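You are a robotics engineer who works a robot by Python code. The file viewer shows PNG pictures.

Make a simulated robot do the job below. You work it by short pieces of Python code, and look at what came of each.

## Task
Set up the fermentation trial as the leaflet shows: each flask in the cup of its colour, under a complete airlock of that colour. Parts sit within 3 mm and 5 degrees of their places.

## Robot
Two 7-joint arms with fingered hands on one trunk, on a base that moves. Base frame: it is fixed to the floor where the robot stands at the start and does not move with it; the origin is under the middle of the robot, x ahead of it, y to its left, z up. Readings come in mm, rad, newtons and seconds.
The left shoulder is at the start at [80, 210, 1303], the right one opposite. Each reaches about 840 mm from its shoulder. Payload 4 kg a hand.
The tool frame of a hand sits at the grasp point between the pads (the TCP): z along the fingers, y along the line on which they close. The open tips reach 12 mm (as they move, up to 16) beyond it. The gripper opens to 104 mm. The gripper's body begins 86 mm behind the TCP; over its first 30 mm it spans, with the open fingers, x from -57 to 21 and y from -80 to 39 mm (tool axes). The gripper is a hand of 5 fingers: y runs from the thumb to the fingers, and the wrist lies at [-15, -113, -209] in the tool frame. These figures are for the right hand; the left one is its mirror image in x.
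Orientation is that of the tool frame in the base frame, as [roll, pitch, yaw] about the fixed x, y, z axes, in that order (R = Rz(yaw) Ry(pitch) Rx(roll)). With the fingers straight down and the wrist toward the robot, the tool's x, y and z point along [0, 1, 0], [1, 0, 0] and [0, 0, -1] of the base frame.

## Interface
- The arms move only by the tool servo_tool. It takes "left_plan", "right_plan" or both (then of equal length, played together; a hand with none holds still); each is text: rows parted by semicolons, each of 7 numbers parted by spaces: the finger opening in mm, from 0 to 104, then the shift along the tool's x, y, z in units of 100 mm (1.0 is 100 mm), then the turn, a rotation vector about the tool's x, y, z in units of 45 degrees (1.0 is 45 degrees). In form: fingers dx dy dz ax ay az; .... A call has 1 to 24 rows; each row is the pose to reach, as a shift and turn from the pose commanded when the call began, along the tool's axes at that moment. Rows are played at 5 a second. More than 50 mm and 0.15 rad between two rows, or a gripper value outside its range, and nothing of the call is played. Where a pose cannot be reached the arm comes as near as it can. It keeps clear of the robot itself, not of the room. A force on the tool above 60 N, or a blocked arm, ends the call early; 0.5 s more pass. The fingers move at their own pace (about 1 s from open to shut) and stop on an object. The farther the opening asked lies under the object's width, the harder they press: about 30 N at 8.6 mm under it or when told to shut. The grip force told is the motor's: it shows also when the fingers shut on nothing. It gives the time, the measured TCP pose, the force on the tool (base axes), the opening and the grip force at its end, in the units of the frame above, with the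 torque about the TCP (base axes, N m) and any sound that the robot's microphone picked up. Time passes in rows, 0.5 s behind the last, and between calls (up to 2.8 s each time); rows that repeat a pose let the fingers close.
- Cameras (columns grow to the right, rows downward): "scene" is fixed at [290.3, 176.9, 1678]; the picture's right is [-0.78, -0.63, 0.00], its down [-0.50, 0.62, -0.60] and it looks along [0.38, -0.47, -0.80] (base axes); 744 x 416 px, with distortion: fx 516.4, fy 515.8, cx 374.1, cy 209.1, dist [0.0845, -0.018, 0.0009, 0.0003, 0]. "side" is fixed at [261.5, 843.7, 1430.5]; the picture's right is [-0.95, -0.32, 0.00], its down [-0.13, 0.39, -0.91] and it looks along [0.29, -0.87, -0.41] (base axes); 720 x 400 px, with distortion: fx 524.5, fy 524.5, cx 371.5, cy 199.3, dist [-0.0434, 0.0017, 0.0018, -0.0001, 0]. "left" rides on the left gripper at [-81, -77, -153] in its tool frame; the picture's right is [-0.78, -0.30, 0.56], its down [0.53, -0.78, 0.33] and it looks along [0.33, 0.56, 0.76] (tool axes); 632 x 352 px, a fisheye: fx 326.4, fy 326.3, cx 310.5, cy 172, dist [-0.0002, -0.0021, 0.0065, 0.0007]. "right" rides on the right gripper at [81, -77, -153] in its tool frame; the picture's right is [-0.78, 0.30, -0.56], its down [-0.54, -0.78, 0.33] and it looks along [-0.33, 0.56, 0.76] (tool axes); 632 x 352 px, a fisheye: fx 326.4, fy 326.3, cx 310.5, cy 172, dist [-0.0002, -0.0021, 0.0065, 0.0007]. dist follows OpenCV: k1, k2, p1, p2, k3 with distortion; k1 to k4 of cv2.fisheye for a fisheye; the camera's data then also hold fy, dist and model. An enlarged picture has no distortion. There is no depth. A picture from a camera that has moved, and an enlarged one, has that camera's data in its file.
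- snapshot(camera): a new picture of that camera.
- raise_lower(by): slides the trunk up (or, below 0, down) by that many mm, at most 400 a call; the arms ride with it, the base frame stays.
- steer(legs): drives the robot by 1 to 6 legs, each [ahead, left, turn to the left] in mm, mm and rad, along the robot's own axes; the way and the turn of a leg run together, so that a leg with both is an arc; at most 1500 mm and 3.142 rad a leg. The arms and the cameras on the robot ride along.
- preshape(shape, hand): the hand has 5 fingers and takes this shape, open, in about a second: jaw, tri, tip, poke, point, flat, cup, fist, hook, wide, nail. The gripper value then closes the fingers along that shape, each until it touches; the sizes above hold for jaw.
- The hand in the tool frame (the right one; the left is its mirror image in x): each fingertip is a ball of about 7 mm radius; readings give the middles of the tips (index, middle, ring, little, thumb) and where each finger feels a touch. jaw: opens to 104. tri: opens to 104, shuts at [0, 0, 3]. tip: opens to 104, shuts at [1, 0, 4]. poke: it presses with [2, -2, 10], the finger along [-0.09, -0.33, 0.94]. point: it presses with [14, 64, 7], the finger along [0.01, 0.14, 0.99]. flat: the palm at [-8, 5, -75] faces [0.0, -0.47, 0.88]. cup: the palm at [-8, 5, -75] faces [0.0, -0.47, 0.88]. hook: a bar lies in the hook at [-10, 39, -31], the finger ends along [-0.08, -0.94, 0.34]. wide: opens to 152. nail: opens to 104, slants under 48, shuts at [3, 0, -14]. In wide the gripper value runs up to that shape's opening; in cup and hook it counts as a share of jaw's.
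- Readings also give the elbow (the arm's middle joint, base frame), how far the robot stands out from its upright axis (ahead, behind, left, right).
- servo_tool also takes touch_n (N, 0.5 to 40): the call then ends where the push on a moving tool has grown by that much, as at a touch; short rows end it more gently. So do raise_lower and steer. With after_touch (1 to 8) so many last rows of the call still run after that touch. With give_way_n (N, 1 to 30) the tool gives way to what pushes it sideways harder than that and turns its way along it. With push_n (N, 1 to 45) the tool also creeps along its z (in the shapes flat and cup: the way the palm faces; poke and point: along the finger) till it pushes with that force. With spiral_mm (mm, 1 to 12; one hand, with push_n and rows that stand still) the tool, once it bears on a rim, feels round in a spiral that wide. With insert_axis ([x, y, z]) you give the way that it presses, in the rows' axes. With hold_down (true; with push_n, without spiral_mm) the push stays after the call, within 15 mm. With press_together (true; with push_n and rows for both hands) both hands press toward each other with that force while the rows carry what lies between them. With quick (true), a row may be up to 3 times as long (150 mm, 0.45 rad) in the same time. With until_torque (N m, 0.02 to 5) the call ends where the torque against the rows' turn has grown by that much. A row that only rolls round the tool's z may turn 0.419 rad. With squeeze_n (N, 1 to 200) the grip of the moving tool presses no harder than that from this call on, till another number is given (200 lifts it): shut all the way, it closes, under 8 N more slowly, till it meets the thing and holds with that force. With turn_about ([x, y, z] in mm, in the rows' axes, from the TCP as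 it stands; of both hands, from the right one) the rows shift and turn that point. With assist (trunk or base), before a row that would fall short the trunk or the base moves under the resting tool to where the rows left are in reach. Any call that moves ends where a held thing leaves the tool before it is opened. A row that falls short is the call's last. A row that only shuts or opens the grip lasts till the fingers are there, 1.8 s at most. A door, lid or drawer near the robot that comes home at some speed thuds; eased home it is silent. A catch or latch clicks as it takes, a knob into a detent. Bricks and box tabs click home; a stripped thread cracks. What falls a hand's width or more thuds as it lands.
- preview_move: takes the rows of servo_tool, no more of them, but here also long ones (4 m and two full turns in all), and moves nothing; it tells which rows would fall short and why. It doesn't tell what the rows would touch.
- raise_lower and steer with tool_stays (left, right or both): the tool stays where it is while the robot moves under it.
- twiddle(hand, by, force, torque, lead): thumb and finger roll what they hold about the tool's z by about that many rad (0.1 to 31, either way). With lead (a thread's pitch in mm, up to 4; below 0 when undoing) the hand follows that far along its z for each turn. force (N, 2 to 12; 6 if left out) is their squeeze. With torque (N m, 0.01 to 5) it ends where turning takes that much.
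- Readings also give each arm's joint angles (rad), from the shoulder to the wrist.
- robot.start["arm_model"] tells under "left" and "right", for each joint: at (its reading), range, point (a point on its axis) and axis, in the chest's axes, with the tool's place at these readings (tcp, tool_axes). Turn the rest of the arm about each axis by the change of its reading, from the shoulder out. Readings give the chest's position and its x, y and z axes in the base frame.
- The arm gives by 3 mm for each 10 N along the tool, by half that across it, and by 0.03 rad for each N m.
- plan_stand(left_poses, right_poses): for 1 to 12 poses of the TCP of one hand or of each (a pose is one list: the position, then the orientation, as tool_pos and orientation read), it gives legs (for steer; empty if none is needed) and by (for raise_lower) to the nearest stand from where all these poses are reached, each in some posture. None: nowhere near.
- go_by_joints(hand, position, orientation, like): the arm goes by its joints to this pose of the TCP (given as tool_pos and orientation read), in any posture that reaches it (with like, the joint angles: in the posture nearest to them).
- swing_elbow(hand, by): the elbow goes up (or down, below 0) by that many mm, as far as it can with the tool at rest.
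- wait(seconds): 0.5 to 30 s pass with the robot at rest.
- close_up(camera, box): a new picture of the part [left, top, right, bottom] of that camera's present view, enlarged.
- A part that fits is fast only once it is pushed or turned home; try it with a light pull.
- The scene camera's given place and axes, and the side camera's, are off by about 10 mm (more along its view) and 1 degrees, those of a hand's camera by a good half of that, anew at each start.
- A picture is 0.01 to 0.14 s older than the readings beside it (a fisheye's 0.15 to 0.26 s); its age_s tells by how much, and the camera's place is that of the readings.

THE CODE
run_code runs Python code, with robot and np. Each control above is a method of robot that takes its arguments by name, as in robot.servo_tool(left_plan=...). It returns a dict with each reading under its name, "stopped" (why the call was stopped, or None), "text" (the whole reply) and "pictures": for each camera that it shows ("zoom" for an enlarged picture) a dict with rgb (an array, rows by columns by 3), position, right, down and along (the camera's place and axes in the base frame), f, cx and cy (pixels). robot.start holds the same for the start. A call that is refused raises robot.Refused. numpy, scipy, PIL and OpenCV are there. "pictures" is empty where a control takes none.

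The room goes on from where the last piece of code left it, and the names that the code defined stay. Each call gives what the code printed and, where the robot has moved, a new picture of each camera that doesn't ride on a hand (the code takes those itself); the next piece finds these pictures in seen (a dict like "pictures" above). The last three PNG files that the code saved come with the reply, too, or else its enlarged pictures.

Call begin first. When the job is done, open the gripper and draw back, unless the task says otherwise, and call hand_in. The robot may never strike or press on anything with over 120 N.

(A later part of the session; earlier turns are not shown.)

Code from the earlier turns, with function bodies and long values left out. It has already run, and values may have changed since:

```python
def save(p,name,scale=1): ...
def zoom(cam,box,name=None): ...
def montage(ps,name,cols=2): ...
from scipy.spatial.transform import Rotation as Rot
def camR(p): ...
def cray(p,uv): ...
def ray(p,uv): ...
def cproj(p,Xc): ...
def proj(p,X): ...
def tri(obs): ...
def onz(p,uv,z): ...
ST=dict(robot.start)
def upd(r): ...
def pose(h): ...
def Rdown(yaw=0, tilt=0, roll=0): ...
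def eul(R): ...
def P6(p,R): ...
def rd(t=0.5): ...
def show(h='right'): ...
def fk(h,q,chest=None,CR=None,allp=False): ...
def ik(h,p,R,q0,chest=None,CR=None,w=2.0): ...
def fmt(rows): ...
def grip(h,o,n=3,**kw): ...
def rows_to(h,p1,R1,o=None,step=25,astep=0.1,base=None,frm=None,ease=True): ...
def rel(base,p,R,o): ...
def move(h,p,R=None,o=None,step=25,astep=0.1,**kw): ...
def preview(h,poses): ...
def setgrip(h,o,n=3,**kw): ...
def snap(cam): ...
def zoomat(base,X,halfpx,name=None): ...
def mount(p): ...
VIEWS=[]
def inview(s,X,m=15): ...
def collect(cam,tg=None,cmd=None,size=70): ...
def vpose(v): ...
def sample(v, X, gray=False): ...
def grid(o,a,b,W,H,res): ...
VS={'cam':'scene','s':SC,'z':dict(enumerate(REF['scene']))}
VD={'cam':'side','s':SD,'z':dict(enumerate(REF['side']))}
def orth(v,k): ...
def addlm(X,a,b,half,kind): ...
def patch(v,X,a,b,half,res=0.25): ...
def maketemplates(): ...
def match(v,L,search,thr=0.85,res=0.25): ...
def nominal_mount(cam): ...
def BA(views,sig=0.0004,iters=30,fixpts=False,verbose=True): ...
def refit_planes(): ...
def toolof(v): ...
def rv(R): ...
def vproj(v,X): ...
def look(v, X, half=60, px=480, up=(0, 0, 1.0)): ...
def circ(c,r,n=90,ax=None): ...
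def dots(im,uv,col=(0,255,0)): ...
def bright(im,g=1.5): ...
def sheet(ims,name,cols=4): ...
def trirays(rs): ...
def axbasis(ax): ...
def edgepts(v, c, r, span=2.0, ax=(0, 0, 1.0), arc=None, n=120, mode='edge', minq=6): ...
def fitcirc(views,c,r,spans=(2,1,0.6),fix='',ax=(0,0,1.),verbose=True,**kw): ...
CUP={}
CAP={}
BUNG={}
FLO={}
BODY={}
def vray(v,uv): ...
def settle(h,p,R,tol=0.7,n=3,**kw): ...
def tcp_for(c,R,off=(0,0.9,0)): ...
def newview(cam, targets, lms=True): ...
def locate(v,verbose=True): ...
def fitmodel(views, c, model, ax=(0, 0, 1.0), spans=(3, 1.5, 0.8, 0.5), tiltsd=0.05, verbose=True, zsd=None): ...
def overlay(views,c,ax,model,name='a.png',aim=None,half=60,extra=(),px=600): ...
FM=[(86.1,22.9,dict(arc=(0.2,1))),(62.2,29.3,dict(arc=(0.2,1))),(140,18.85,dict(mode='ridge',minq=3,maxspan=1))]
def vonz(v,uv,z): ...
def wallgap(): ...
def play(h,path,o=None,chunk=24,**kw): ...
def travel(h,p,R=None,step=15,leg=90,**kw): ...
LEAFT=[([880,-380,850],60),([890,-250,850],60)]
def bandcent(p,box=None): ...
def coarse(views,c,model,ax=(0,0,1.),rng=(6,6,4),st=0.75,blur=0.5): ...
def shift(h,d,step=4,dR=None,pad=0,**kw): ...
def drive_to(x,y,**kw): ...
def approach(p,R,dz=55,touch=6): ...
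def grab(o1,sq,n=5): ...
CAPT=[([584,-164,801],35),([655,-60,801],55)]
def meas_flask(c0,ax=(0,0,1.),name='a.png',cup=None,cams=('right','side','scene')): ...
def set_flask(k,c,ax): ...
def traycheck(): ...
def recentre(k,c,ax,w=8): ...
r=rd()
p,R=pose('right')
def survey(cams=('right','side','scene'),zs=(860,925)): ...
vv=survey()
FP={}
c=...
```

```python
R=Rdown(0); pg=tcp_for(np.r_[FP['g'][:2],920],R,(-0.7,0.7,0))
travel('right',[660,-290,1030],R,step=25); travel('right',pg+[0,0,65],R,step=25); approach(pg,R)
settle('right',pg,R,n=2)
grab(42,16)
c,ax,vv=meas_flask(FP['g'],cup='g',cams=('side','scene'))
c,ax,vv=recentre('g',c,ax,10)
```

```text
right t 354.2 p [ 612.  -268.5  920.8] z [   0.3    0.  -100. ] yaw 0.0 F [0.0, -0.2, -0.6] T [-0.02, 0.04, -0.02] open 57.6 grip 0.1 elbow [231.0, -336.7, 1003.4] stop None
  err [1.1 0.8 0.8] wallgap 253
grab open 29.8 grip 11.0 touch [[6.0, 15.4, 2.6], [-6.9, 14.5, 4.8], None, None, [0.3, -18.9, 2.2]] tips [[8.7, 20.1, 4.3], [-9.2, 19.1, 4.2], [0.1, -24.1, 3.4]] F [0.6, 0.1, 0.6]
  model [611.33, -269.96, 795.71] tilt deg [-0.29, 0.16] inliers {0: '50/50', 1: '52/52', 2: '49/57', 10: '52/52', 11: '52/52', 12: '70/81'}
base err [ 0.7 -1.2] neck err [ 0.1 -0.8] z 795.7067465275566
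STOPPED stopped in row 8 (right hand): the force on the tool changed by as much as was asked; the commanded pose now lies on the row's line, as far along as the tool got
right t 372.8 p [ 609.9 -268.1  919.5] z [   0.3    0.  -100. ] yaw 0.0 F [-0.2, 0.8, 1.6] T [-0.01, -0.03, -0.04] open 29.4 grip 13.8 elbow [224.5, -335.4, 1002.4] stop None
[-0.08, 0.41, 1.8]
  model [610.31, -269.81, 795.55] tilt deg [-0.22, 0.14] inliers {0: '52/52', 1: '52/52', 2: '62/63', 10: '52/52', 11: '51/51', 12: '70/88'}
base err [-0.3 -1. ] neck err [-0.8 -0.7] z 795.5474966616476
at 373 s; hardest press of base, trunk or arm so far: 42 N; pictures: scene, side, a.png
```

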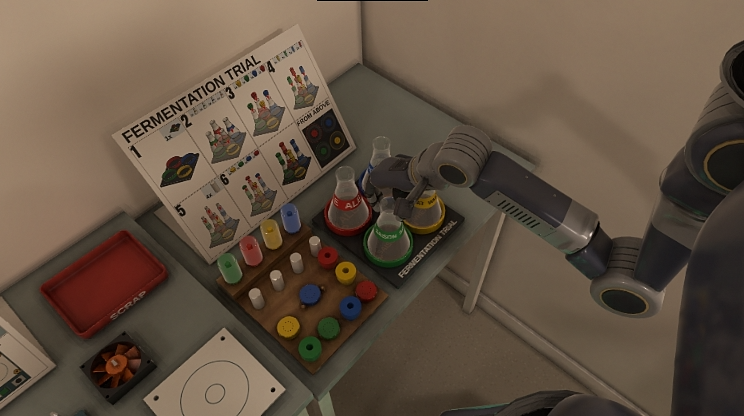

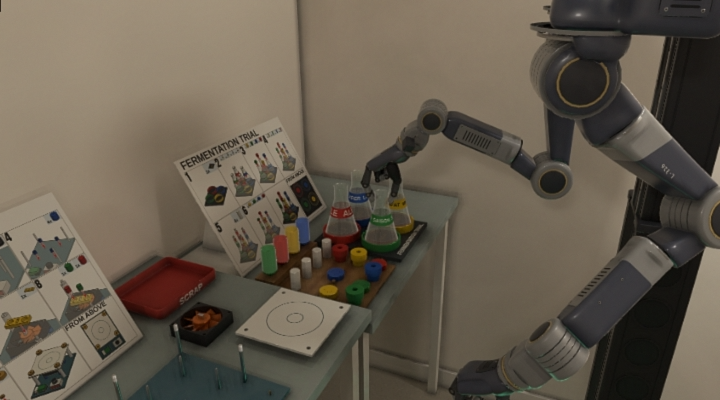

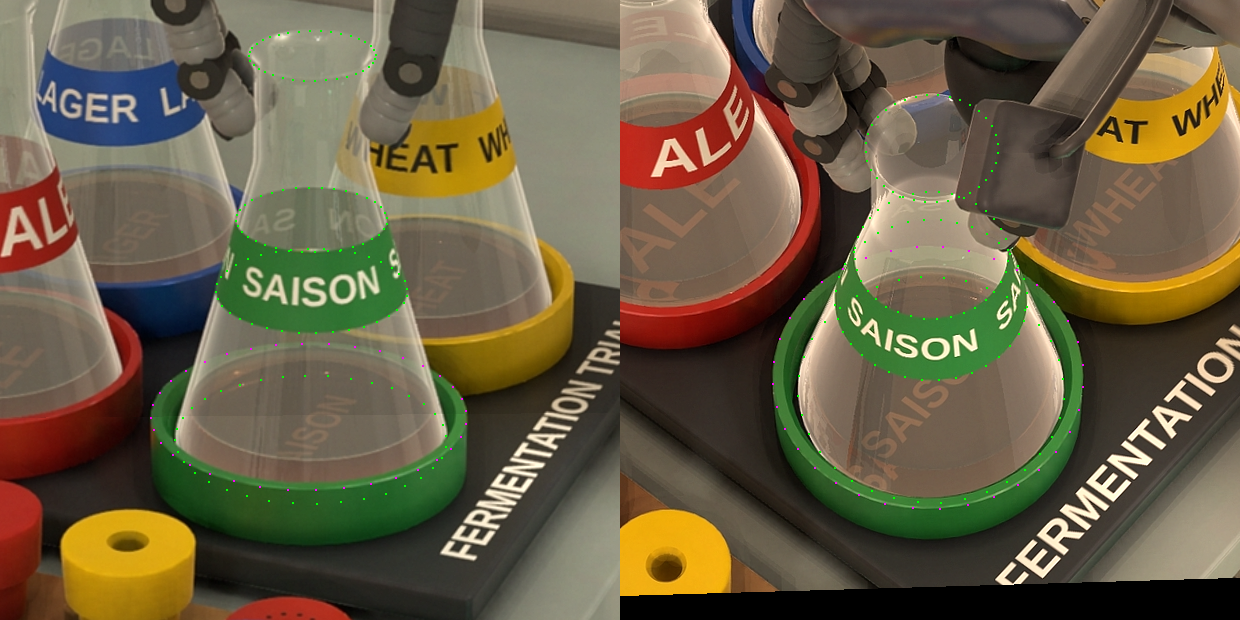

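```python
setgrip('right',56,1); shift('right',[0,0,90],step=15)
travel('right',[640,-330,1040],Rdown(-10),step=25)
drive_to(140,20); show(); show('left'); print(ST['right_joint angles'])
# left bench edge
for uv in ((446/2,655/2),):
    pass
print('left bench corner',trirays([vray(VS,(305,398)),vray(VD,(370,309))]), trirays([vray(VS,(123,212)),vray(VD,(157,256))]))
# clearance model
def hand_spheres(o):
    S=[]
    def cap(a,b,r0,r1=None,n=6):
        for t in np.linspace(0,1,n): S.append([*(np.array(a)*(1-t)+np.array(b)*t),r0 if r1 is None else r0*(1-t)+r1*t])
    g=o/2+7
    for x in(9,-9):
        cap((x,g,3),(x,g+13,-16),7.5,9,4); cap((x,g+13,-16),(x,g*0.5+38,-46),9,10,4); cap((x,g*0.5+38,-46),(x,28,-90),10,13,4)
    cap((0,-g,3),(0,-g-12,-20),7.5,9.5,4); cap((0,-g-12,-20),(0,-g*0.5-28,-55),9.5,13,4); cap((0,-g*0.5-28,-55),(0,-35,-100),15,24,4)
    for x in(-28,-47): cap((x,-7,-56),(x,22,-48),9,10,3); cap((x,22,-48),(x,22,-90),10,12,4)
    for x in(3,-18,-38): cap((x,20,-100),(x,-55,-145),21,24,5)
    cap((-15,-70,-152),(-15,-113,-209),46,52,4); cap((-55,-113,-209),(25,-113,-209),45,45,3)
    cap((15,-85,-170),(84,-88,-160),12,12,4); S.append([88,-92,-166,30])
    return np.array(S)
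OBS={}
def set_obs():
    OBS.clear()
    for k in 'gryb':
        x,y=CUP[k][:2]; OBS['F'+k]=[(x,y,781,816,49),(x,y,816,845,39),(x,y,845,875,32),(x,y,875,900,24),(x,y,900,TOP[k],20)]
    for nm,D,z0 in(('bung',BUNG,787),('cap',CAP,787),('flo',FLO,787),('body',BODY,805)):
        for k,c in D.items():
            if (nm,k) not in TAKEN: OBS[nm+str(k)]=[(c[0],c[1],z0,c[2]+0.8,c[3])]
TOP={k:936 for k in 'gryb'}; TAKEN=set(); set_obs()
def clearance(p,R,o,skip=(),q=None,arm=True):
    S=hand_spheres(o); P=p+S[:,:3]@R.T; r=S[:,3]; lab=['hand%d'%i for i in range(len(r))]
    info=''
    if arm:
        qq,e=ik('right',p,R,np.array(ST['right_joint angles']) if q is None else q,w=0.5); pts=fk('right',qq,allp=True)[2]
        A=[pts[3]*(1-t)+pts[5]*t for t in np.linspace(0,1,8)]; P=np.r_[P,A]; r=np.r_[r,[68,60,55,55,55,55,55,55]]; lab+=['arm%d'%i for i in range(8)]
        info=f'ik {e:.0f} q {np.round(qq,2).tolist()} elbow {pts[3].round().tolist()}'
    out=[]
    for nm,cs in OBS.items():
        if nm in skip: continue
        d=np.min([np.hypot(np.maximum(np.hypot(P[:,0]-x,P[:,1]-y)-rr,0),np.maximum(np.maximum(z0-P[:,2],P[:,2]-z1),0))-r for x,y,z0,z1,rr in cs],0)
        out.append((round(float(d.min()),1),nm,lab[d.argmin()]))
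    n=np.array([0.8635,-0.0697,-0.4995]); d=-((P-[921.8,-247.4,909.8])@n)-r; out.append((round(float(d.min()),1),'leaflet',lab[d.argmin()]))
    return sorted(out)[:3],info
for k in 'yrbg':
    for yaw in(-100,-90,-75,-60,-30,0):
        p=np.r_[BUNG[k][:2],817]; print(k,yaw,*clearance(p,Rdown(yaw),54,skip=('bung'+k,)))
```

```text
base [139.5, 15.6, -0.002] None
right t 381.6 p [ 634.1 -185.3 1040.1] z [  -0.1    0.3 -100. ] yaw -9.5 F [0.1, 0.0, 0.6] T [-0.02, 0.01, -0.01] open 54.9 grip 0.1 elbow [324.9, -195.1, 1020.1] stop None
left t 381.6 p [292.3 283.5 720. ] z [   0.4   -0.  -100. ] yaw -19.8 F [0.4, 0.7, -0.2] T [0.01, 0.03, -0.01] open 30.5 grip 0.1 elbow [6.0, 173.5, 1098.4] stop None
[0.007, 0.435, -0.054, 1.934, -0.103, -1.735, 0.162]
left bench corner (array([530.9,  55.5, 831.7]), array([1.7, 1.7])) (array([1075. ,    3.9,  820.9]), array([1., 1.]))
y -100 [(8.2, 'Fg', 'hand18'), (19.8, 'capb', 'hand24'), (22.2, 'capr', 'hand12')] ik 0 q [-0.31, 0.56, -0.03, 0.9, -0.55, -1.78, 2.05] elbow [353.0, -148.0, 1038.0]
y -90 [(7.4, 'Fg', 'hand18'), (22.6, 'capb', 'hand24'), (22.8, 'bungr', 'hand0')] ik 0 q [-0.3, 0.49, -0.07, 1.01, -0.57, -1.72, 1.9] elbow [336.0, -156.0, 1028.0]
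y -75 [(11.3, 'Fg', 'hand18'), (14.0, 'bungr', 'hand0'), (15.8, 'bungb', 'hand26')] ik 0 q [-0.26, 0.39, -0.13, 1.15, -0.59, -1.61, 1.68] elbow [309.0, -168.0, 1017.0]
y -60 [(4.8, 'bungr', 'hand0'), (8.0, 'bungb', 'hand26'), (17.3, 'Fg', 'hand14')] ik 0 q [-0.21, 0.29, -0.16, 1.28, -0.59, -1.46, 1.44] elbow [282.0, -179.0, 1009.0]
y -30 [(-8.0, 'bungr', 'hand1'), (6.4, 'capr', 'hand24'), (6.9, 'bungb', 'hand26')] ik 0 q [-0.11, 0.13, -0.14, 1.46, -0.46, -1.13, 0.87] elbow [235.0, -191.0, 1002.0]
y 0 [(-8.0, 'bungr', 'hand1'), (5.1, 'capr', 'hand24'), (18.2, 'flo3', 'hand17')] ik 0 q [0.01, 0.08, -0.06, 1.51, -0.02, -0.94, 0.05] elbow [219.0, -191.0, 1002.0]
r -100 [(12.8, 'flo2', 'hand27'), (19.2, 'Fr', 'hand3'), (23.0, 'bungy', 'hand12')] ik 0 q [-0.26, 0.76, -0.07, 0.6, -0.51, -1.67, 2.08] elbow [402.0, -143.0, 1071.0]
r -90 [(16.1, 'Fr', 'hand6'), (20.5, 'capb', 'hand24'), (20.7, 'flo2', 'hand27')] ik 0 q [-0.26, 0.67, -0.09, 0.74, -0.55, -1.63, 1.92] elbow [382.0, -149.0, 1055.0]
r -75 [(13.9, 'flo3', 'hand0'), (15.1, 'Fr', 'hand6'), (18.9, 'capb', 'hand24')] ik 0 q [-0.24, 0.55, -0.12, 0.92, -0.58, -1.53, 1.68] elbow [353.0, -160.0, 1036.0]
r -60 [(5.2, 'flo3', 'hand0'), (13.7, 'bungy', 'hand24'), (14.7, 'Fr', 'hand18')] ik 0 q [-0.2, 0.44, -0.14, 1.07, -0.58, -1.4, 1.43] elbow [326.0, -171.0, 1023.0]
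r -30 [(-8.5, 'flo3', 'hand2'), (-5.9, 'bungy', 'hand25'), (23.8, 'Fr', 'hand14')] ik 0 q [-0.1, 0.28, -0.11, 1.28, -0.43, -1.1, 0.84] elbow [282.0, -186.0, 1009.0]
r 0 [(-8.7, 'flo3', 'hand15'), (-8.2, 'bungy', 'hand25'), (16.8, 'flo2', 'hand2')] ik 0 q [0.03, 0.24, -0.06, 1.33, -0.01, -0.93, 0.04] elbow [268.0, -193.0, 1006.0]
b -100 [(5.1, 'capr', 'hand0'), (5.3, 'capg', 'hand24'), (24.2, 'bungy', 'hand2')] ik 0 q [-0.46, 0.45, -0.04, 1.06, -0.51, -1.9, 2.16] elbow [319.0, -141.0, 1024.0]
b -90 [(5.1, 'capr', 'hand0'), (5.3, 'capg', 'hand24'), (16.9, 'bungy', 'hand2')] ik 0 q [-0.44, 0.39, -0.1, 1.14, -0.53, -1.85, 2.03] elbow [305.0, -152.0, 1017.0]
b -75 [(5.1, 'capr', 'hand12'), (6.8, 'capg', 'hand24'), (7.7, 'bungy', 'hand2')] ik 0 q [-0.38, 0.3, -0.19, 1.27, -0.57, -1.74, 1.82] elbow [282.0, -168.0, 1010.0]
b -60 [(2.6, 'bungy', 'hand2'), (5.1, 'capr', 'hand12'), (12.2, 'capg', 'hand24')] ik 0 q [-0.32, 0.2, -0.25, 1.39, -0.6, -1.6, 1.59] elbow [256.0, -182.0, 1004.0]
b -30 [(2.3, 'bungy', 'hand14'), (10.6, 'capr', 'hand12'), (27.4, 'capg', 'hand24')] ik 0 q [-0.19, 0.01, -0.25, 1.57, -0.55, -1.23, 1.06] elbow [203.0, -198.0, 1002.0]
b 0 [(15.0, 'bungy', 'hand14'), (22.0, 'capg', 'hand0'), (24.5, 'capb', 'hand1')] ik 0 q [-0.09, -0.08, -0.15, 1.65, -0.18, -0.95, 0.28] elbow [174.0, -196.0, 1005.0]
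g -100 [(5.3, 'capg', 'hand0'), (27.0, 'bungb', 'hand3'), (40.6, 'capy', 'hand0')] ik 0 q [-0.66, 0.69, -0.01, 0.71, -0.43, -1.88, 2.38] elbow [356.0, -83.0, 1058.0]
g -90 [(5.3, 'capg', 'hand0'), (27.4, 'bungb', 'hand15'), (34.9, 'capy', 'hand0')] ik 0 q [-0.66, 0.62, -0.07, 0.81, -0.46, -1.85, 2.24] elbow [343.0, -94.0, 1047.0]
g -75 [(5.3, 'capg', 'hand12'), (26.3, 'capy', 'hand0'), (27.6, 'bungb', 'hand15')] ik 0 q [-0.64, 0.52, -0.16, 0.97, -0.49, -1.79, 2.03] elbow [325.0, -115.0, 1032.0]
g -60 [(5.3, 'capg', 'hand12'), (18.3, 'capy', 'hand0'), (33.2, 'bungb', 'hand15')] ik 0 q [-0.58, 0.42, -0.24, 1.12, -0.52, -1.69, 1.82] elbow [307.0, -137.0, 1020.0]
g -30 [(8.9, 'capy', 'hand0'), (11.4, 'capg', 'hand12'), (42.1, 'bungb', 'hand45')] ik 0 q [-0.43, 0.22, -0.34, 1.36, -0.55, -1.4, 1.34] elbow [264.0, -176.0, 1006.0]
g 0 [(8.8, 'capy', 'hand12'), (27.0, 'capg', 'hand12'), (49.6, 'bungb', 'hand45')] ik 0 q [-0.28, 0.08, -0.31, 1.51, -0.37, -1.06, 0.69] elbow [224.0, -194.0, 1002.0]
at 382 s; hardest press of base, trunk or arm so far: 42 N; pictures: scene, side
```

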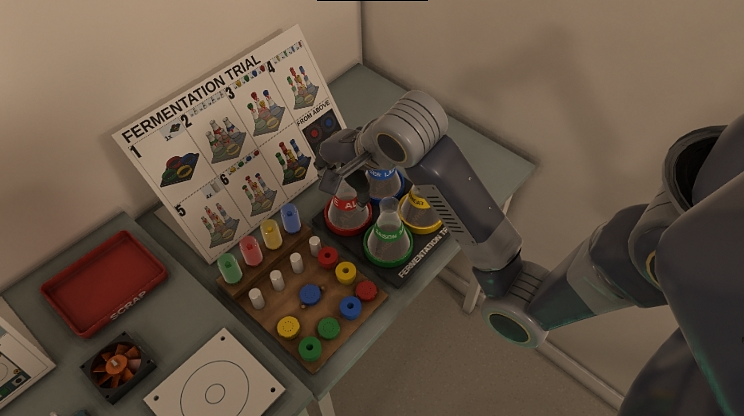

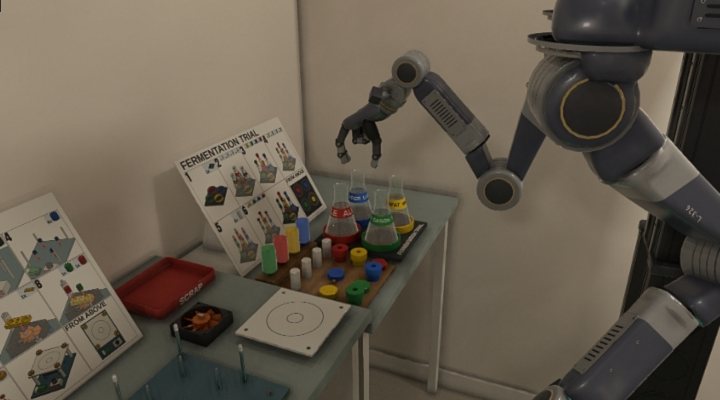

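```python
R=Rdown(-73); pg=tcp_for(np.r_[BUNG['y'][:2],817],R,(-0.5,0.7,0))
setgrip('right',53,1)
print(preview('right',[([632,-140,930],Rdown(-20)),([632,-140,890],R),(pg+[0,0,45],R),(pg,R)]))
travel('right',[632,-140,930],Rdown(-20),step=25); travel('right',[632,-145,885],R,step=25); travel('right',pg+[0,0,35],R,step=15); rd(); show(); print(ST['right_joint angles'])
def hover_check(c,R,name='a.png'):
    v=newview('right',[(c[:3],40)]+[([545,-290,796],50),([584,-164,801],35),([655,-60,801],55),([591,-64,801],35)]+LEAFT)
    tp,tR=toolof(v); print('true tcp',tp,'vs reading',tp-pose('right')[0]); save(v['s'],name,1.5); return v
v=hover_check(BUNG['y'],R); zoom('side',[310,170,430,280],'b.png')
```

```text
every row is in reach
right fingertips at the last pose, as now bent (base frame): [[651.0, -193.0, 813.0], [634.0, -198.0, 813.0], [607.0, -163.0, 873.0], [596.0, -165.0, 878.0], [623.0, -129.0, 814.0]]
right t 390.3 p [ 635.4 -162.   852.7] z [   0.3   -0.2 -100. ] yaw -73.1 F [0.8, 1.0, 1.0] T [-0.02, -0.01, 0.02] open 53.3 grip 0.1 elbow [308.4, -166.3, 1016.2] stop None
[-0.298, 0.386, -0.084, 1.271, -0.62, -1.681, 1.581]
  located with 1 corr [ 0.2 -1.4  0.2 -0.3 -0.   0.3] rms 0.14
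true tcp [ 635.4 -162.7  852.8] vs reading [-0.  -0.7  0.1]
at 390 s; hardest press of base, trunk or arm so far: 42 N; pictures: scene, side, a.png, b.png
```

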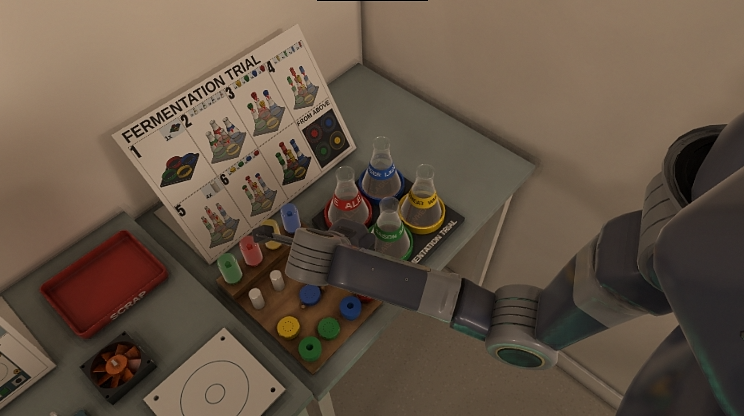

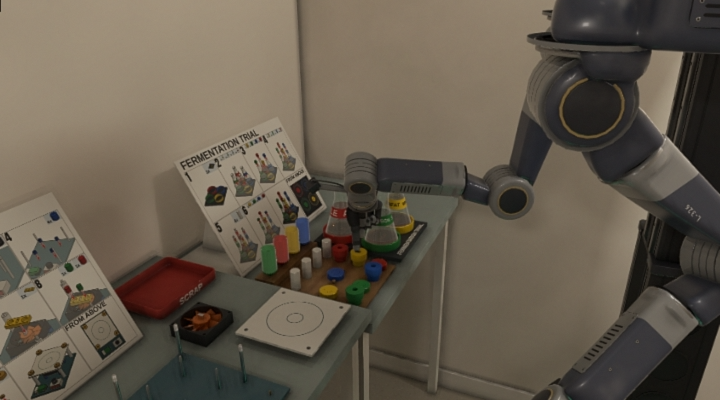

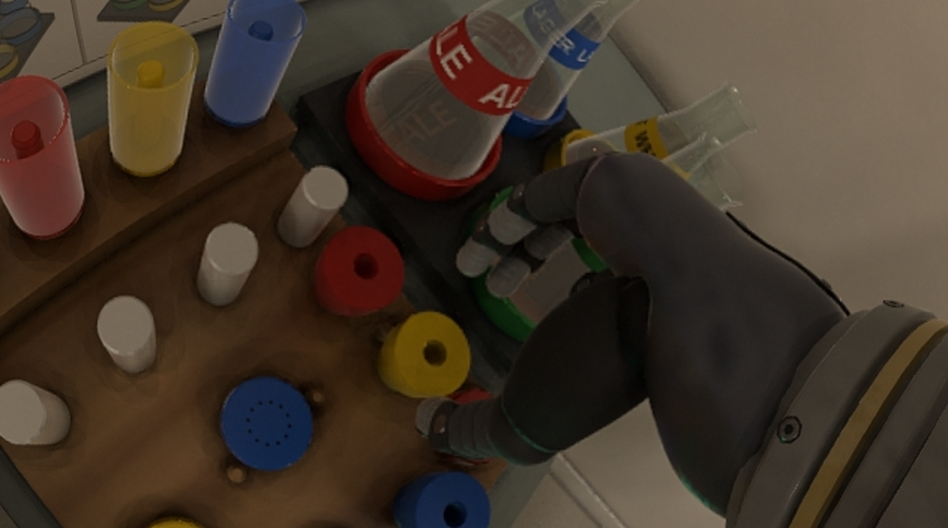

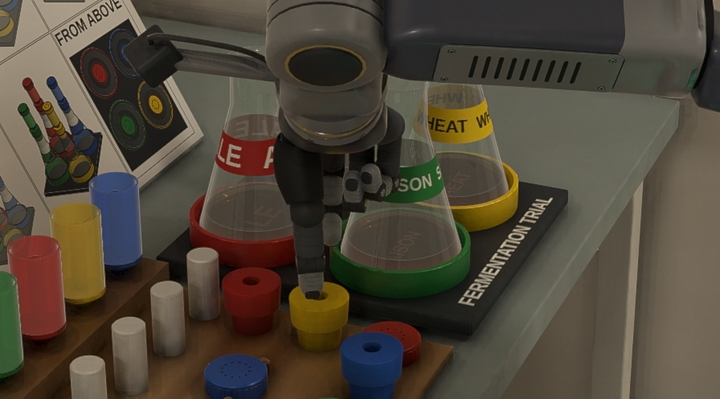

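```python
def descend(p,R,touch=5,tol=0.9):
    settle('right',p+[0,0,pose('right')[0][2]-p[2]],R,n=1)
    r=move('right',p+[0,0,6],R,step=6,touch_n=touch)
    if r['stopped']: raise RuntimeError('touched on approach')
    r=move('right',p,R,step=3,touch_n=touch)
    if r['stopped']: raise RuntimeError('touched on approach')
    settle('right',p,R,tol=tol,n=2,touch_n=touch); show(); print('  err',pose('right')[0]-p)
descend(pg,R)
grab(46,12)
shift('right',[0,0,12],step=3,touch_n=8); shift('right',[0,0,30],step=8); r=rd(); show(); print(r['right_mean force'])
save(snap('right'),'a.png',1.5); zoom('side',[310,190,430,280],'b.png')
```

```text
right t 395.6 p [ 631.8 -163.3  816.5] z [  -0.1   -0.5 -100. ] yaw -72.9 F [-0.3, -1.6, 0.0] T [0.04, 0.0, -0.03] open 53.3 grip 0.1 elbow [307.0, -167.7, 1018.4] stop None
  err [-0.8 -0.2 -0.5]
grab open 32.1 grip 11.6 touch [[7.9, 18.1, 3.8], [-8.1, 17.9, 3.3], None, None, [-1.3, -17.9, 2.9]] tips [[8.8, 22.0, 4.0], [-9.0, 23.0, 4.2], [-0.2, -23.7, 2.5]] F [0.6, -0.1, -0.3]
right t 402.1 p [ 630.6 -163.4  858.6] z [  -0.1   -0.3 -100. ] yaw -72.9 F [-0.3, -0.2, 0.5] T [-0.01, 0.0, 0.03] open 32.1 grip 12.0 elbow [306.5, -167.5, 1017.2] stop None
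[-0.08, -0.23, -0.21]
at 402 s; hardest press of base, trunk or arm so far: 42 N; pictures: scene, side, a.png, b.png
```

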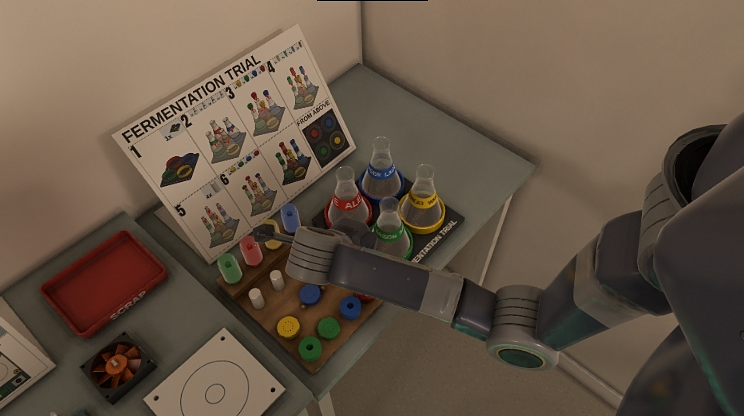

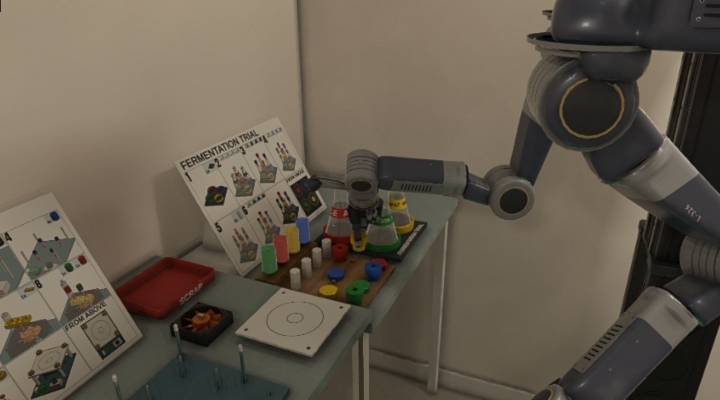

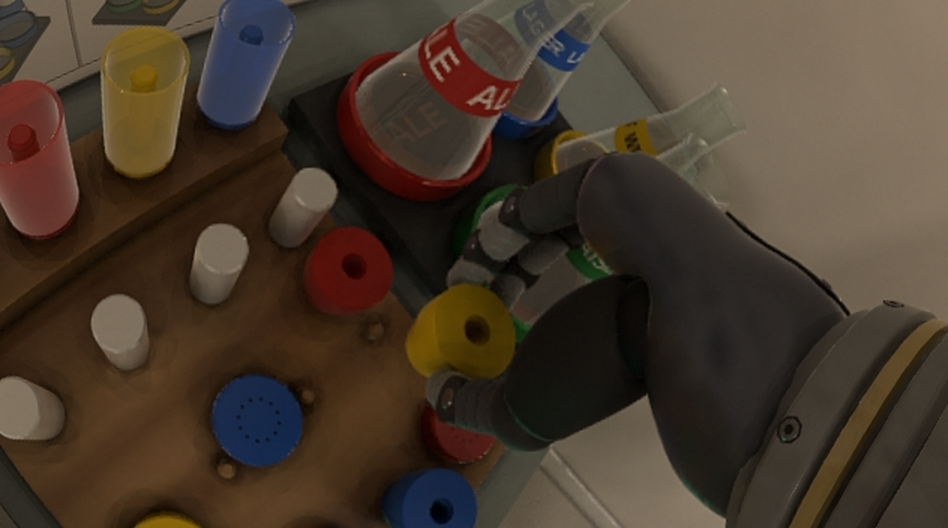

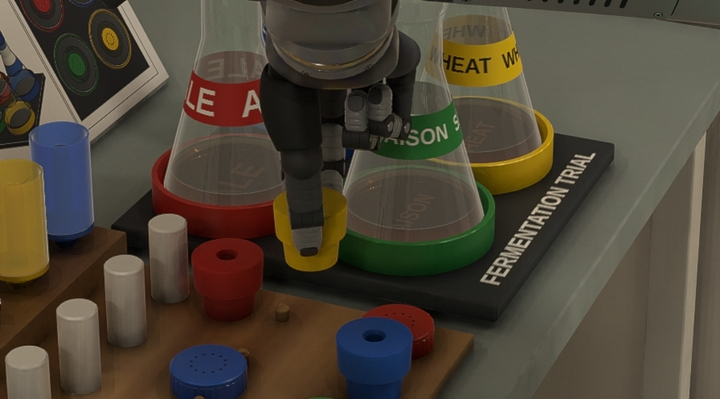

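```python
TAKEN.add(('bung','y')); set_obs()
travel('right',[632,-135,900],R,step=15); travel('right',[632,-140,930],Rdown(-15),step=20); travel('right',[632,-160,1010],Rdown(-10),step=20)
travel('right',[603,-372,1010],Rdown(0),step=20,leg=130); show()
def profile_sheet(items,name,px=600):
    ims=[]
    for v,c,zr,half in items:
        im,pj,_=look(v,np.r_[c[:2],np.mean([z for z,r in zr])],half,px); im=bright(im,1.8)
        for z,r in zr: dots(im,pj(circ(np.r_[c[:2],z],r,30)))
        ims.append(im)
    sheet(ims,name,3)
for k in 'yrb':
    print(k); fitcirc([VD,VS]+VIEWS[:5],np.r_[BUNG[k][:2],804],18.8,spans=(2,1,0.5),fix='xy',arc=(0.1,1),minq=3); fitcirc([VD,VS]+VIEWS[:5],np.r_[BUNG[k][:2],787.5],14,spans=(2,1,0.5),fix='xy',arc=(0.1,1),minq=3)
    fitcirc(VIEWS[:5],np.r_[BUNG[k][:2],821.8],6.2,spans=(0.8,0.5),fix='z',minq=3)
profile_sheet([(VD,BUNG['y'],[(821.8,19.4),(804,18.8),(804,15),(787.5,14)],28),(VD,BODY['g'],[(874.2,16.4),(866,5.2),(815,16.4),(806,5)],45),(VD,FLO[1],[(832.5,10.5),(787.5,10.5)],32),
 (VIEWS[1],BUNG['y'],[(821.8,19.4),(821.8,6.2),(820,4.7)],28),(VIEWS[6],BODY['b'],[(874.2,16.4),(874.2,14.9),(866,5.2),(815,16.4),(806,5)],45),(VD,CAP['y'],[(800.5,19.75),(787.5,19.75)],28)],'a.png')
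```

```text
right t 414.4 p [ 602.4 -371.4 1010.1] z [   0.2    0.4 -100. ] yaw 0.1 F [-0.4, -0.4, -1.0] T [-0.05, -0.01, -0.02] open 31.4 grip 12.4 elbow [317.8, -236.9, 1022.4] stop None
y
  fit [632.38, -163.94, 805.46, 18.61] views 7 n 317 inl 0.96
  fit [632.38, -163.94, 787.59, 14.46] views 5 n 141 inl 0.62
  fit [632.47, -163.91, 821.8, 6.17] views 4 n 436 inl 0.98
r
  fit [681.4, -168.42, 805.41, 18.59] views 7 n 379 inl 0.96
  fit [681.4, -168.42, 787.97, 15.14] views 7 n 209 inl 0.56
  fit [681.6, -168.3, 821.8, 6.19] views 5 n 452 inl 0.92
b
  fit [579.47, -113.59, 805.34, 18.64] views 5 n 240 inl 0.91
  fit [579.47, -113.59, 789.03, 13.75] views 5 n 156 inl 0.83
  fit [579.47, -113.48, 821.8, 6.18] views 4 n 422 inl 1.0
at 414 s; hardest press of base, trunk or arm so far: 42 N; pictures: scene, side, a.png
```

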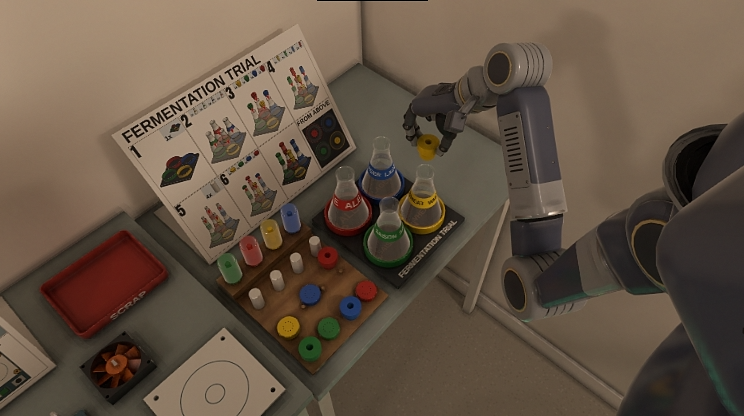

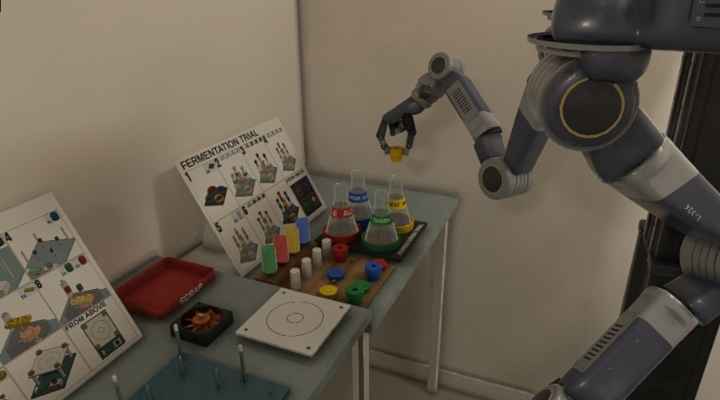

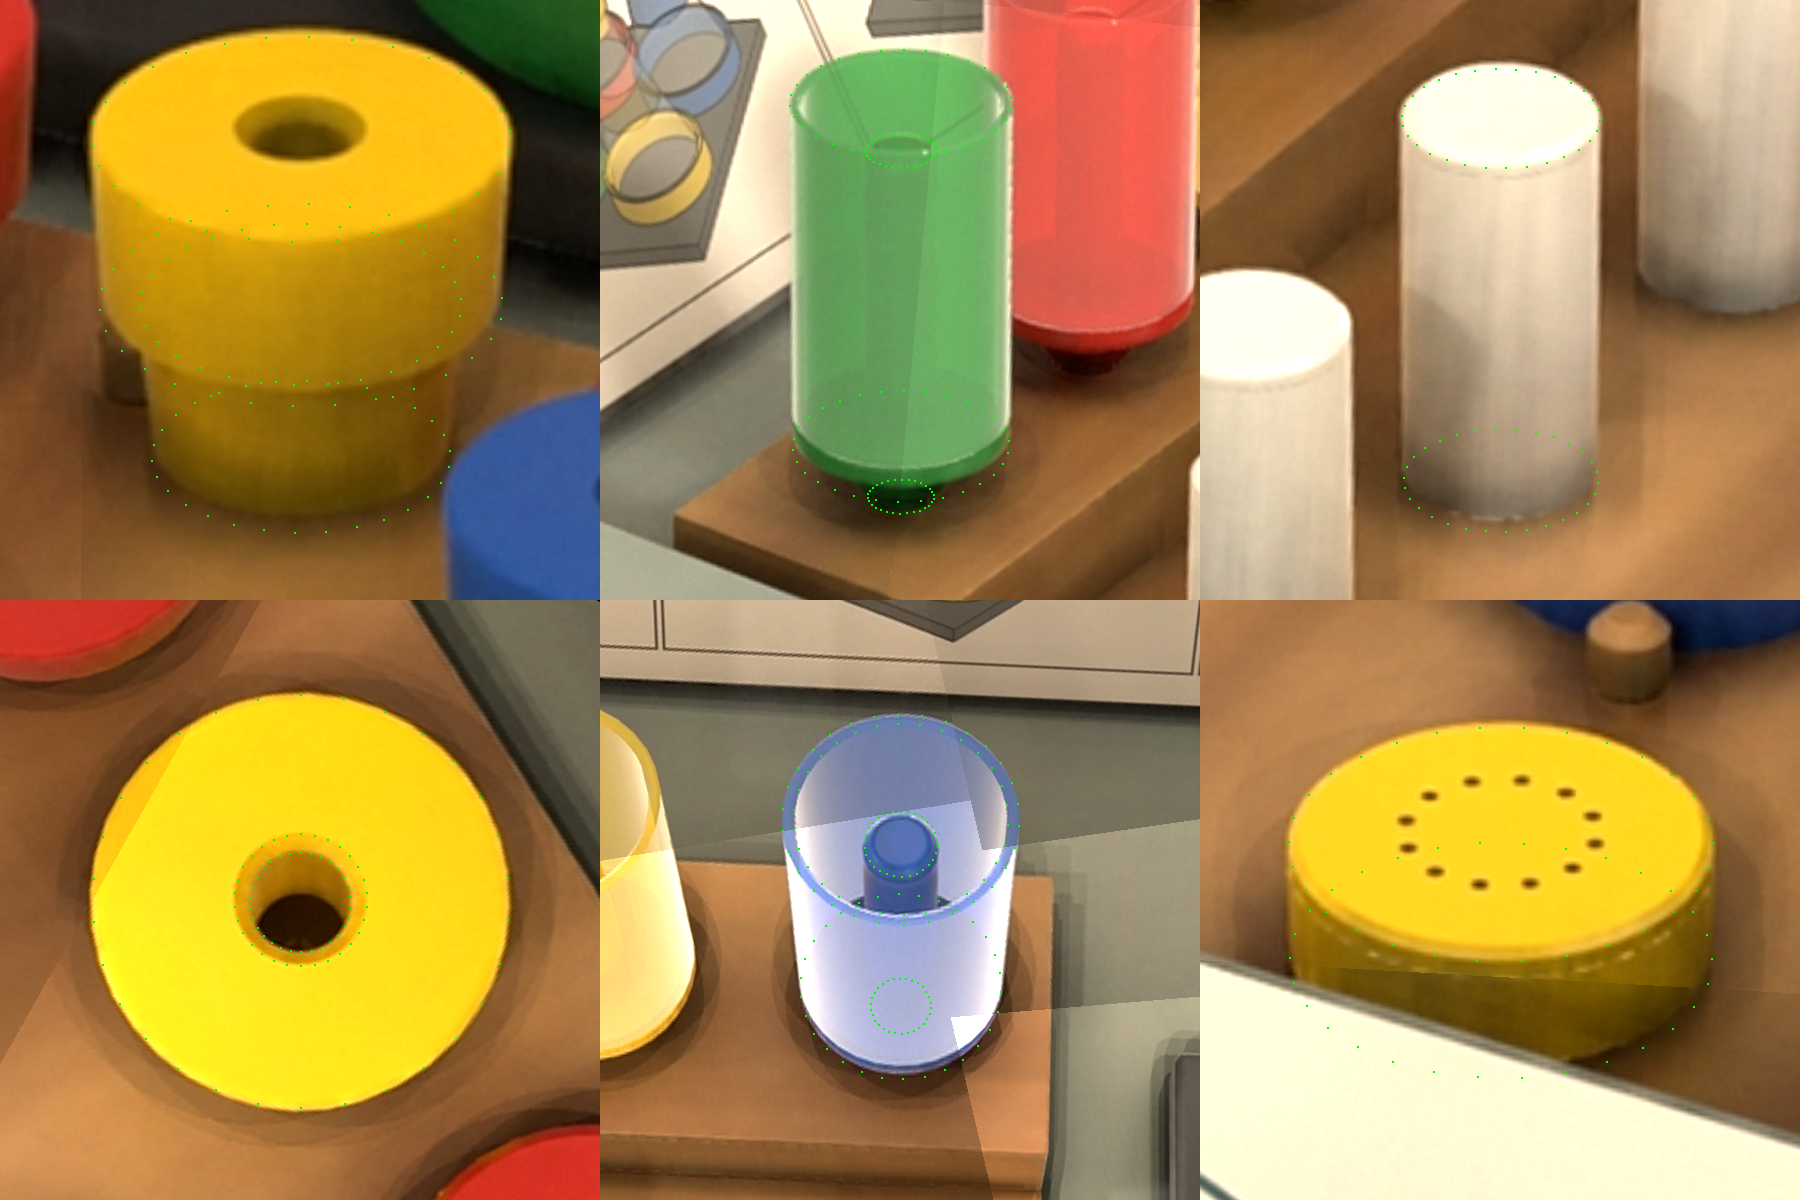

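```python
BM=[(0,19.42,dict(arc=(-1,0.1))),(0,6.18,dict(minq=3,maxspan=1)),(-16.4,18.6,dict(arc=(0.1,1),minq=3)),(-32.8,13.75,dict(arc=(0.2,1),minq=3))]
def lm_targets(cam_pos=None):
    return [([880,-380,850],60),([890,-250,850],60),([945,-380,960],60),([955,-250,960],60),([545,-290,796],50),([545,-370,796],40),([584,-164,801],35),([663,-94,801],35)]
def views_at(c,k,cams=('right','side','scene'),dz=(0,)):
    vv=[]
    for cam in cams:
        tg=[(c+[0,0,z],35 if cam=='right' else 30) for z in dz]+[(np.r_[CUP[k][:2],865],40 if cam=='right' else 30)]
        if cam=='right': tg+=lm_targets()
        vv.append(newview(cam,tg))
    return vv
def flask_now(vv,k):
    c,ax=fitmodel(vv,FP[k],FM[:2],spans=(1.5,0.8,0.5),tiltsd=0.001,zsd=0.05); FP[k]=np.r_[c[:2],795.7]; print('  flask',k,'err',c[:2]-CUP[k][:2]); return FP[k]
def meas_bung(k,c0,name='a.png',cams=('right','side','scene')):
    vv=views_at(c0,k,cams,dz=(-12,))
    c=coarse(vv,c0,BM,rng=(4,4,4),st=0.5); c,ax=fitmodel(vv,c,BM,spans=(1.5,1,0.6,0.5),tiltsd=0.1)
    f=flask_now(vv,k)
    overlay(vv,c,ax,BM,name,aim=c+[0,0,-22],half=42,extra=[(f+[0,0,140],18.85)],px=620)
    print('top err',c[:2]-f[:2],'bottom err',(c-ax*33)[:2]-f[:2],'top z',round(c[2],1))
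    return c,ax,vv
def meas_bung_held(k,**kw):
    p,R=pose('right'); return meas_bung(k,p+R@np.array([-0.5,0.7,-5]),**kw)
R=Rdown(0); move('right',tcp_for(np.r_[FP['y'][:2],971],R,(-0.5,0.7,0)),R,step=8); rd(1); show()
c,ax,vv=meas_bung_held('y')
```

```text
right t 417.1 p [ 602.9 -371.9  973. ] z [   0.     0.4 -100. ] yaw 0.1 F [-0.2, -0.5, -1.0] T [-0.03, -0.01, 0.01] open 31.4 grip 12.5 elbow [298.2, -227.4, 1013.7] stop None
  located with 26 corr [ 0.5 -0.2 -0.3 -0.1 -0.9  0. ] rms 0.36
  model [605.03, -374.05, 977.66] tilt deg [1.41, -1.2] inliers {0: '59/61', 1: '109/112', 2: '23/39', 3: '47/49', 10: '20/21', 11: '11/16', 12: '25/26', 13: '39/40', 20: '48/59', 21: '97/110', 22: '16/35', 23: '52/52'}
  model [603.2, -372.69, 795.66] tilt deg [0.14, -0.0] inliers {0: '52/52', 1: '52/52', 10: '45/47', 11: '47/48', 20: '53/53', 21: '53/53'}
  flask y err [ 0.2 -0.2]
top err [ 1.8 -1.4] bottom err [ 1.  -0.7] top z 977.7
at 417 s; hardest press of base, trunk or arm so far: 42 N; pictures: scene, side, a.png
```

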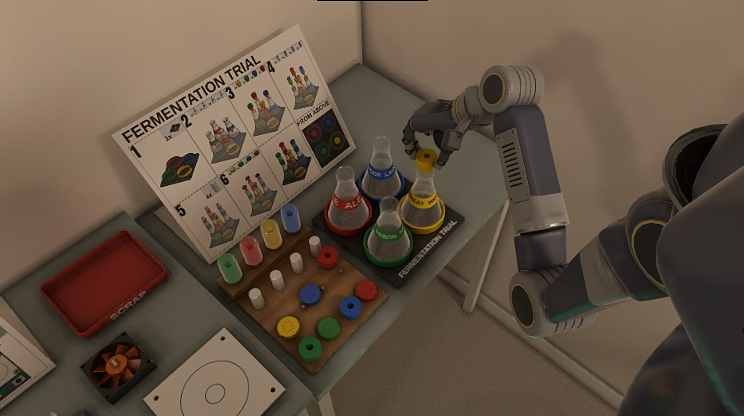

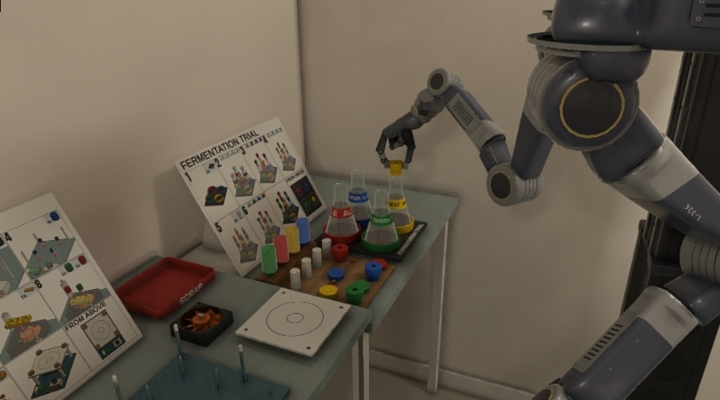

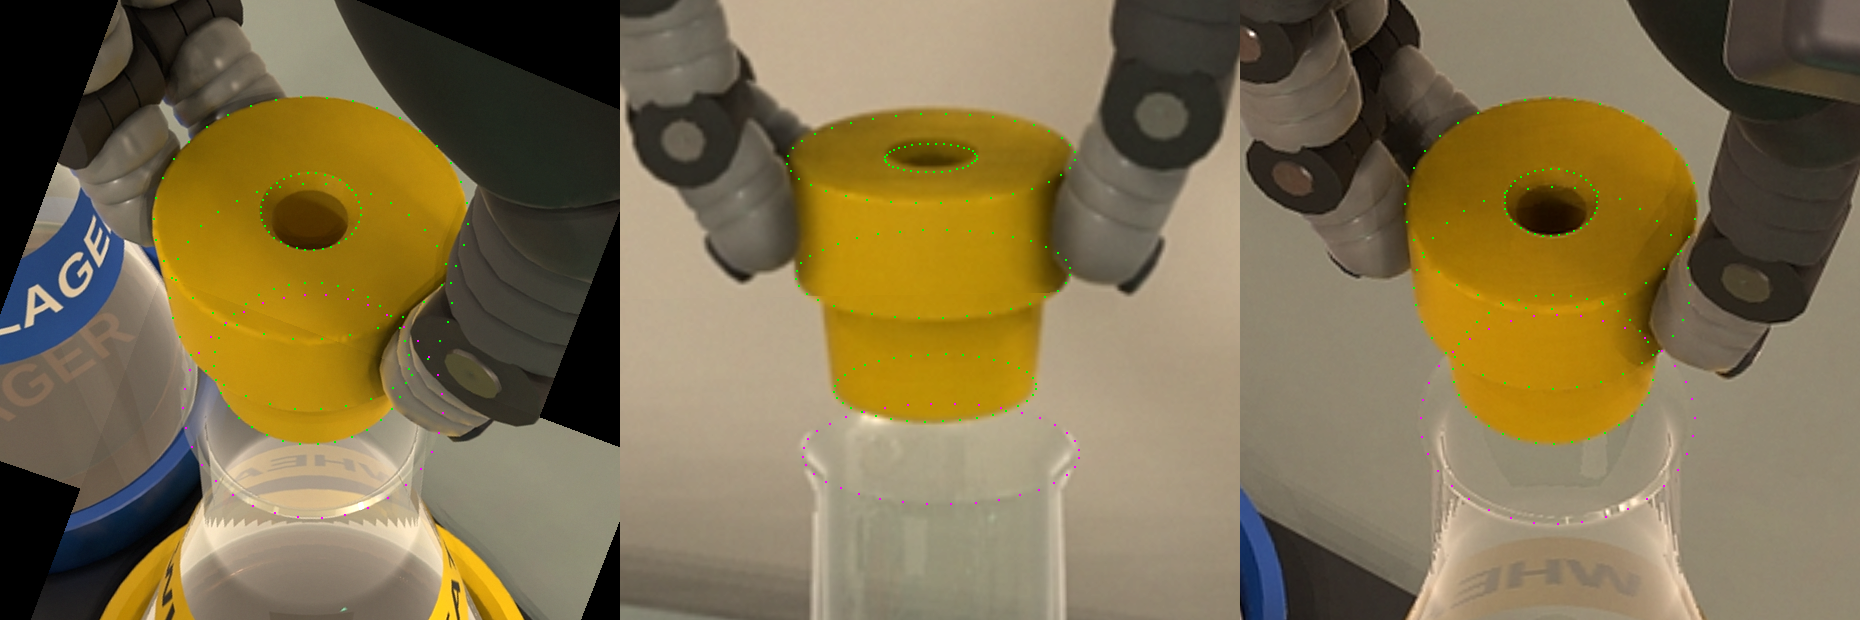

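```python
def align(pt,ax,target,gain=1.0,step=2):
    # move so that the held point pt comes to target and its axis ax becomes vertical
    p,R=pose('right'); w=np.cross(ax,[0,0,1.])*gain; dR=Rot.from_rotvec(w).as_matrix()
    p1=np.array(target,float)+dR@(p-pt)
    return play('right',rows_to('right',p1,dR@R,step=step,astep=0.02))
pt=c-ax*25; align(pt,ax,np.r_[FP['y'][:2],pt[2]-5]); z0=pose('right')[0][2]; top0=c[2]-5
r=shift('right',[0,0,-24],step=1.5,touch_n=4); r=rd(1); show(); print(r['right_mean force'],'top z est',top0+pose('right')[0][2]-z0)
c,ax,vv=meas_bung_held('y')
```

```text
STOPPED stopped in row 17 (right hand): the force on the tool changed by as much as was asked; the commanded pose now lies on the row's line, as far along as the tool got
right t 423.5 p [ 602.2 -371.9  948. ] z [   2.    -2.2 -100. ] yaw -0.0 F [-1.1, -0.2, 0.7] T [0.01, -0.03, 0.0] open 32.0 grip 11.6 elbow [278.8, -214.0, 1008.7] stop None
[-1.03, 0.0, 1.09] top z est 954.0628340824163
  located with 14 corr [ 0.   0.3 -0.8 -0.8  0.5 -0.5] rms 0.24
  model [603.74, -373.02, 952.55] tilt deg [0.9, -1.11] inliers {0: '55/61', 1: '107/111', 2: '14/22', 3: '39/44', 10: '14/19', 11: '17/22', 12: '19/22', 13: '34/37', 20: '48/60', 21: '113/118', 22: '16/19', 23: '50/51'}
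  model [603.35, -372.77, 795.62] tilt deg [0.12, -0.0] inliers {0: '52/52', 1: '52/52', 10: '41/44', 11: '47/48', 20: '53/53', 21: '53/53'}
  flask y err [ 0.3 -0.3]
top err [ 0.4 -0.2] bottom err [-0.1  0.4] top z 952.5
at 423 s; hardest press of base, trunk or arm so far: 42 N; pictures: scene, side, a.png
```

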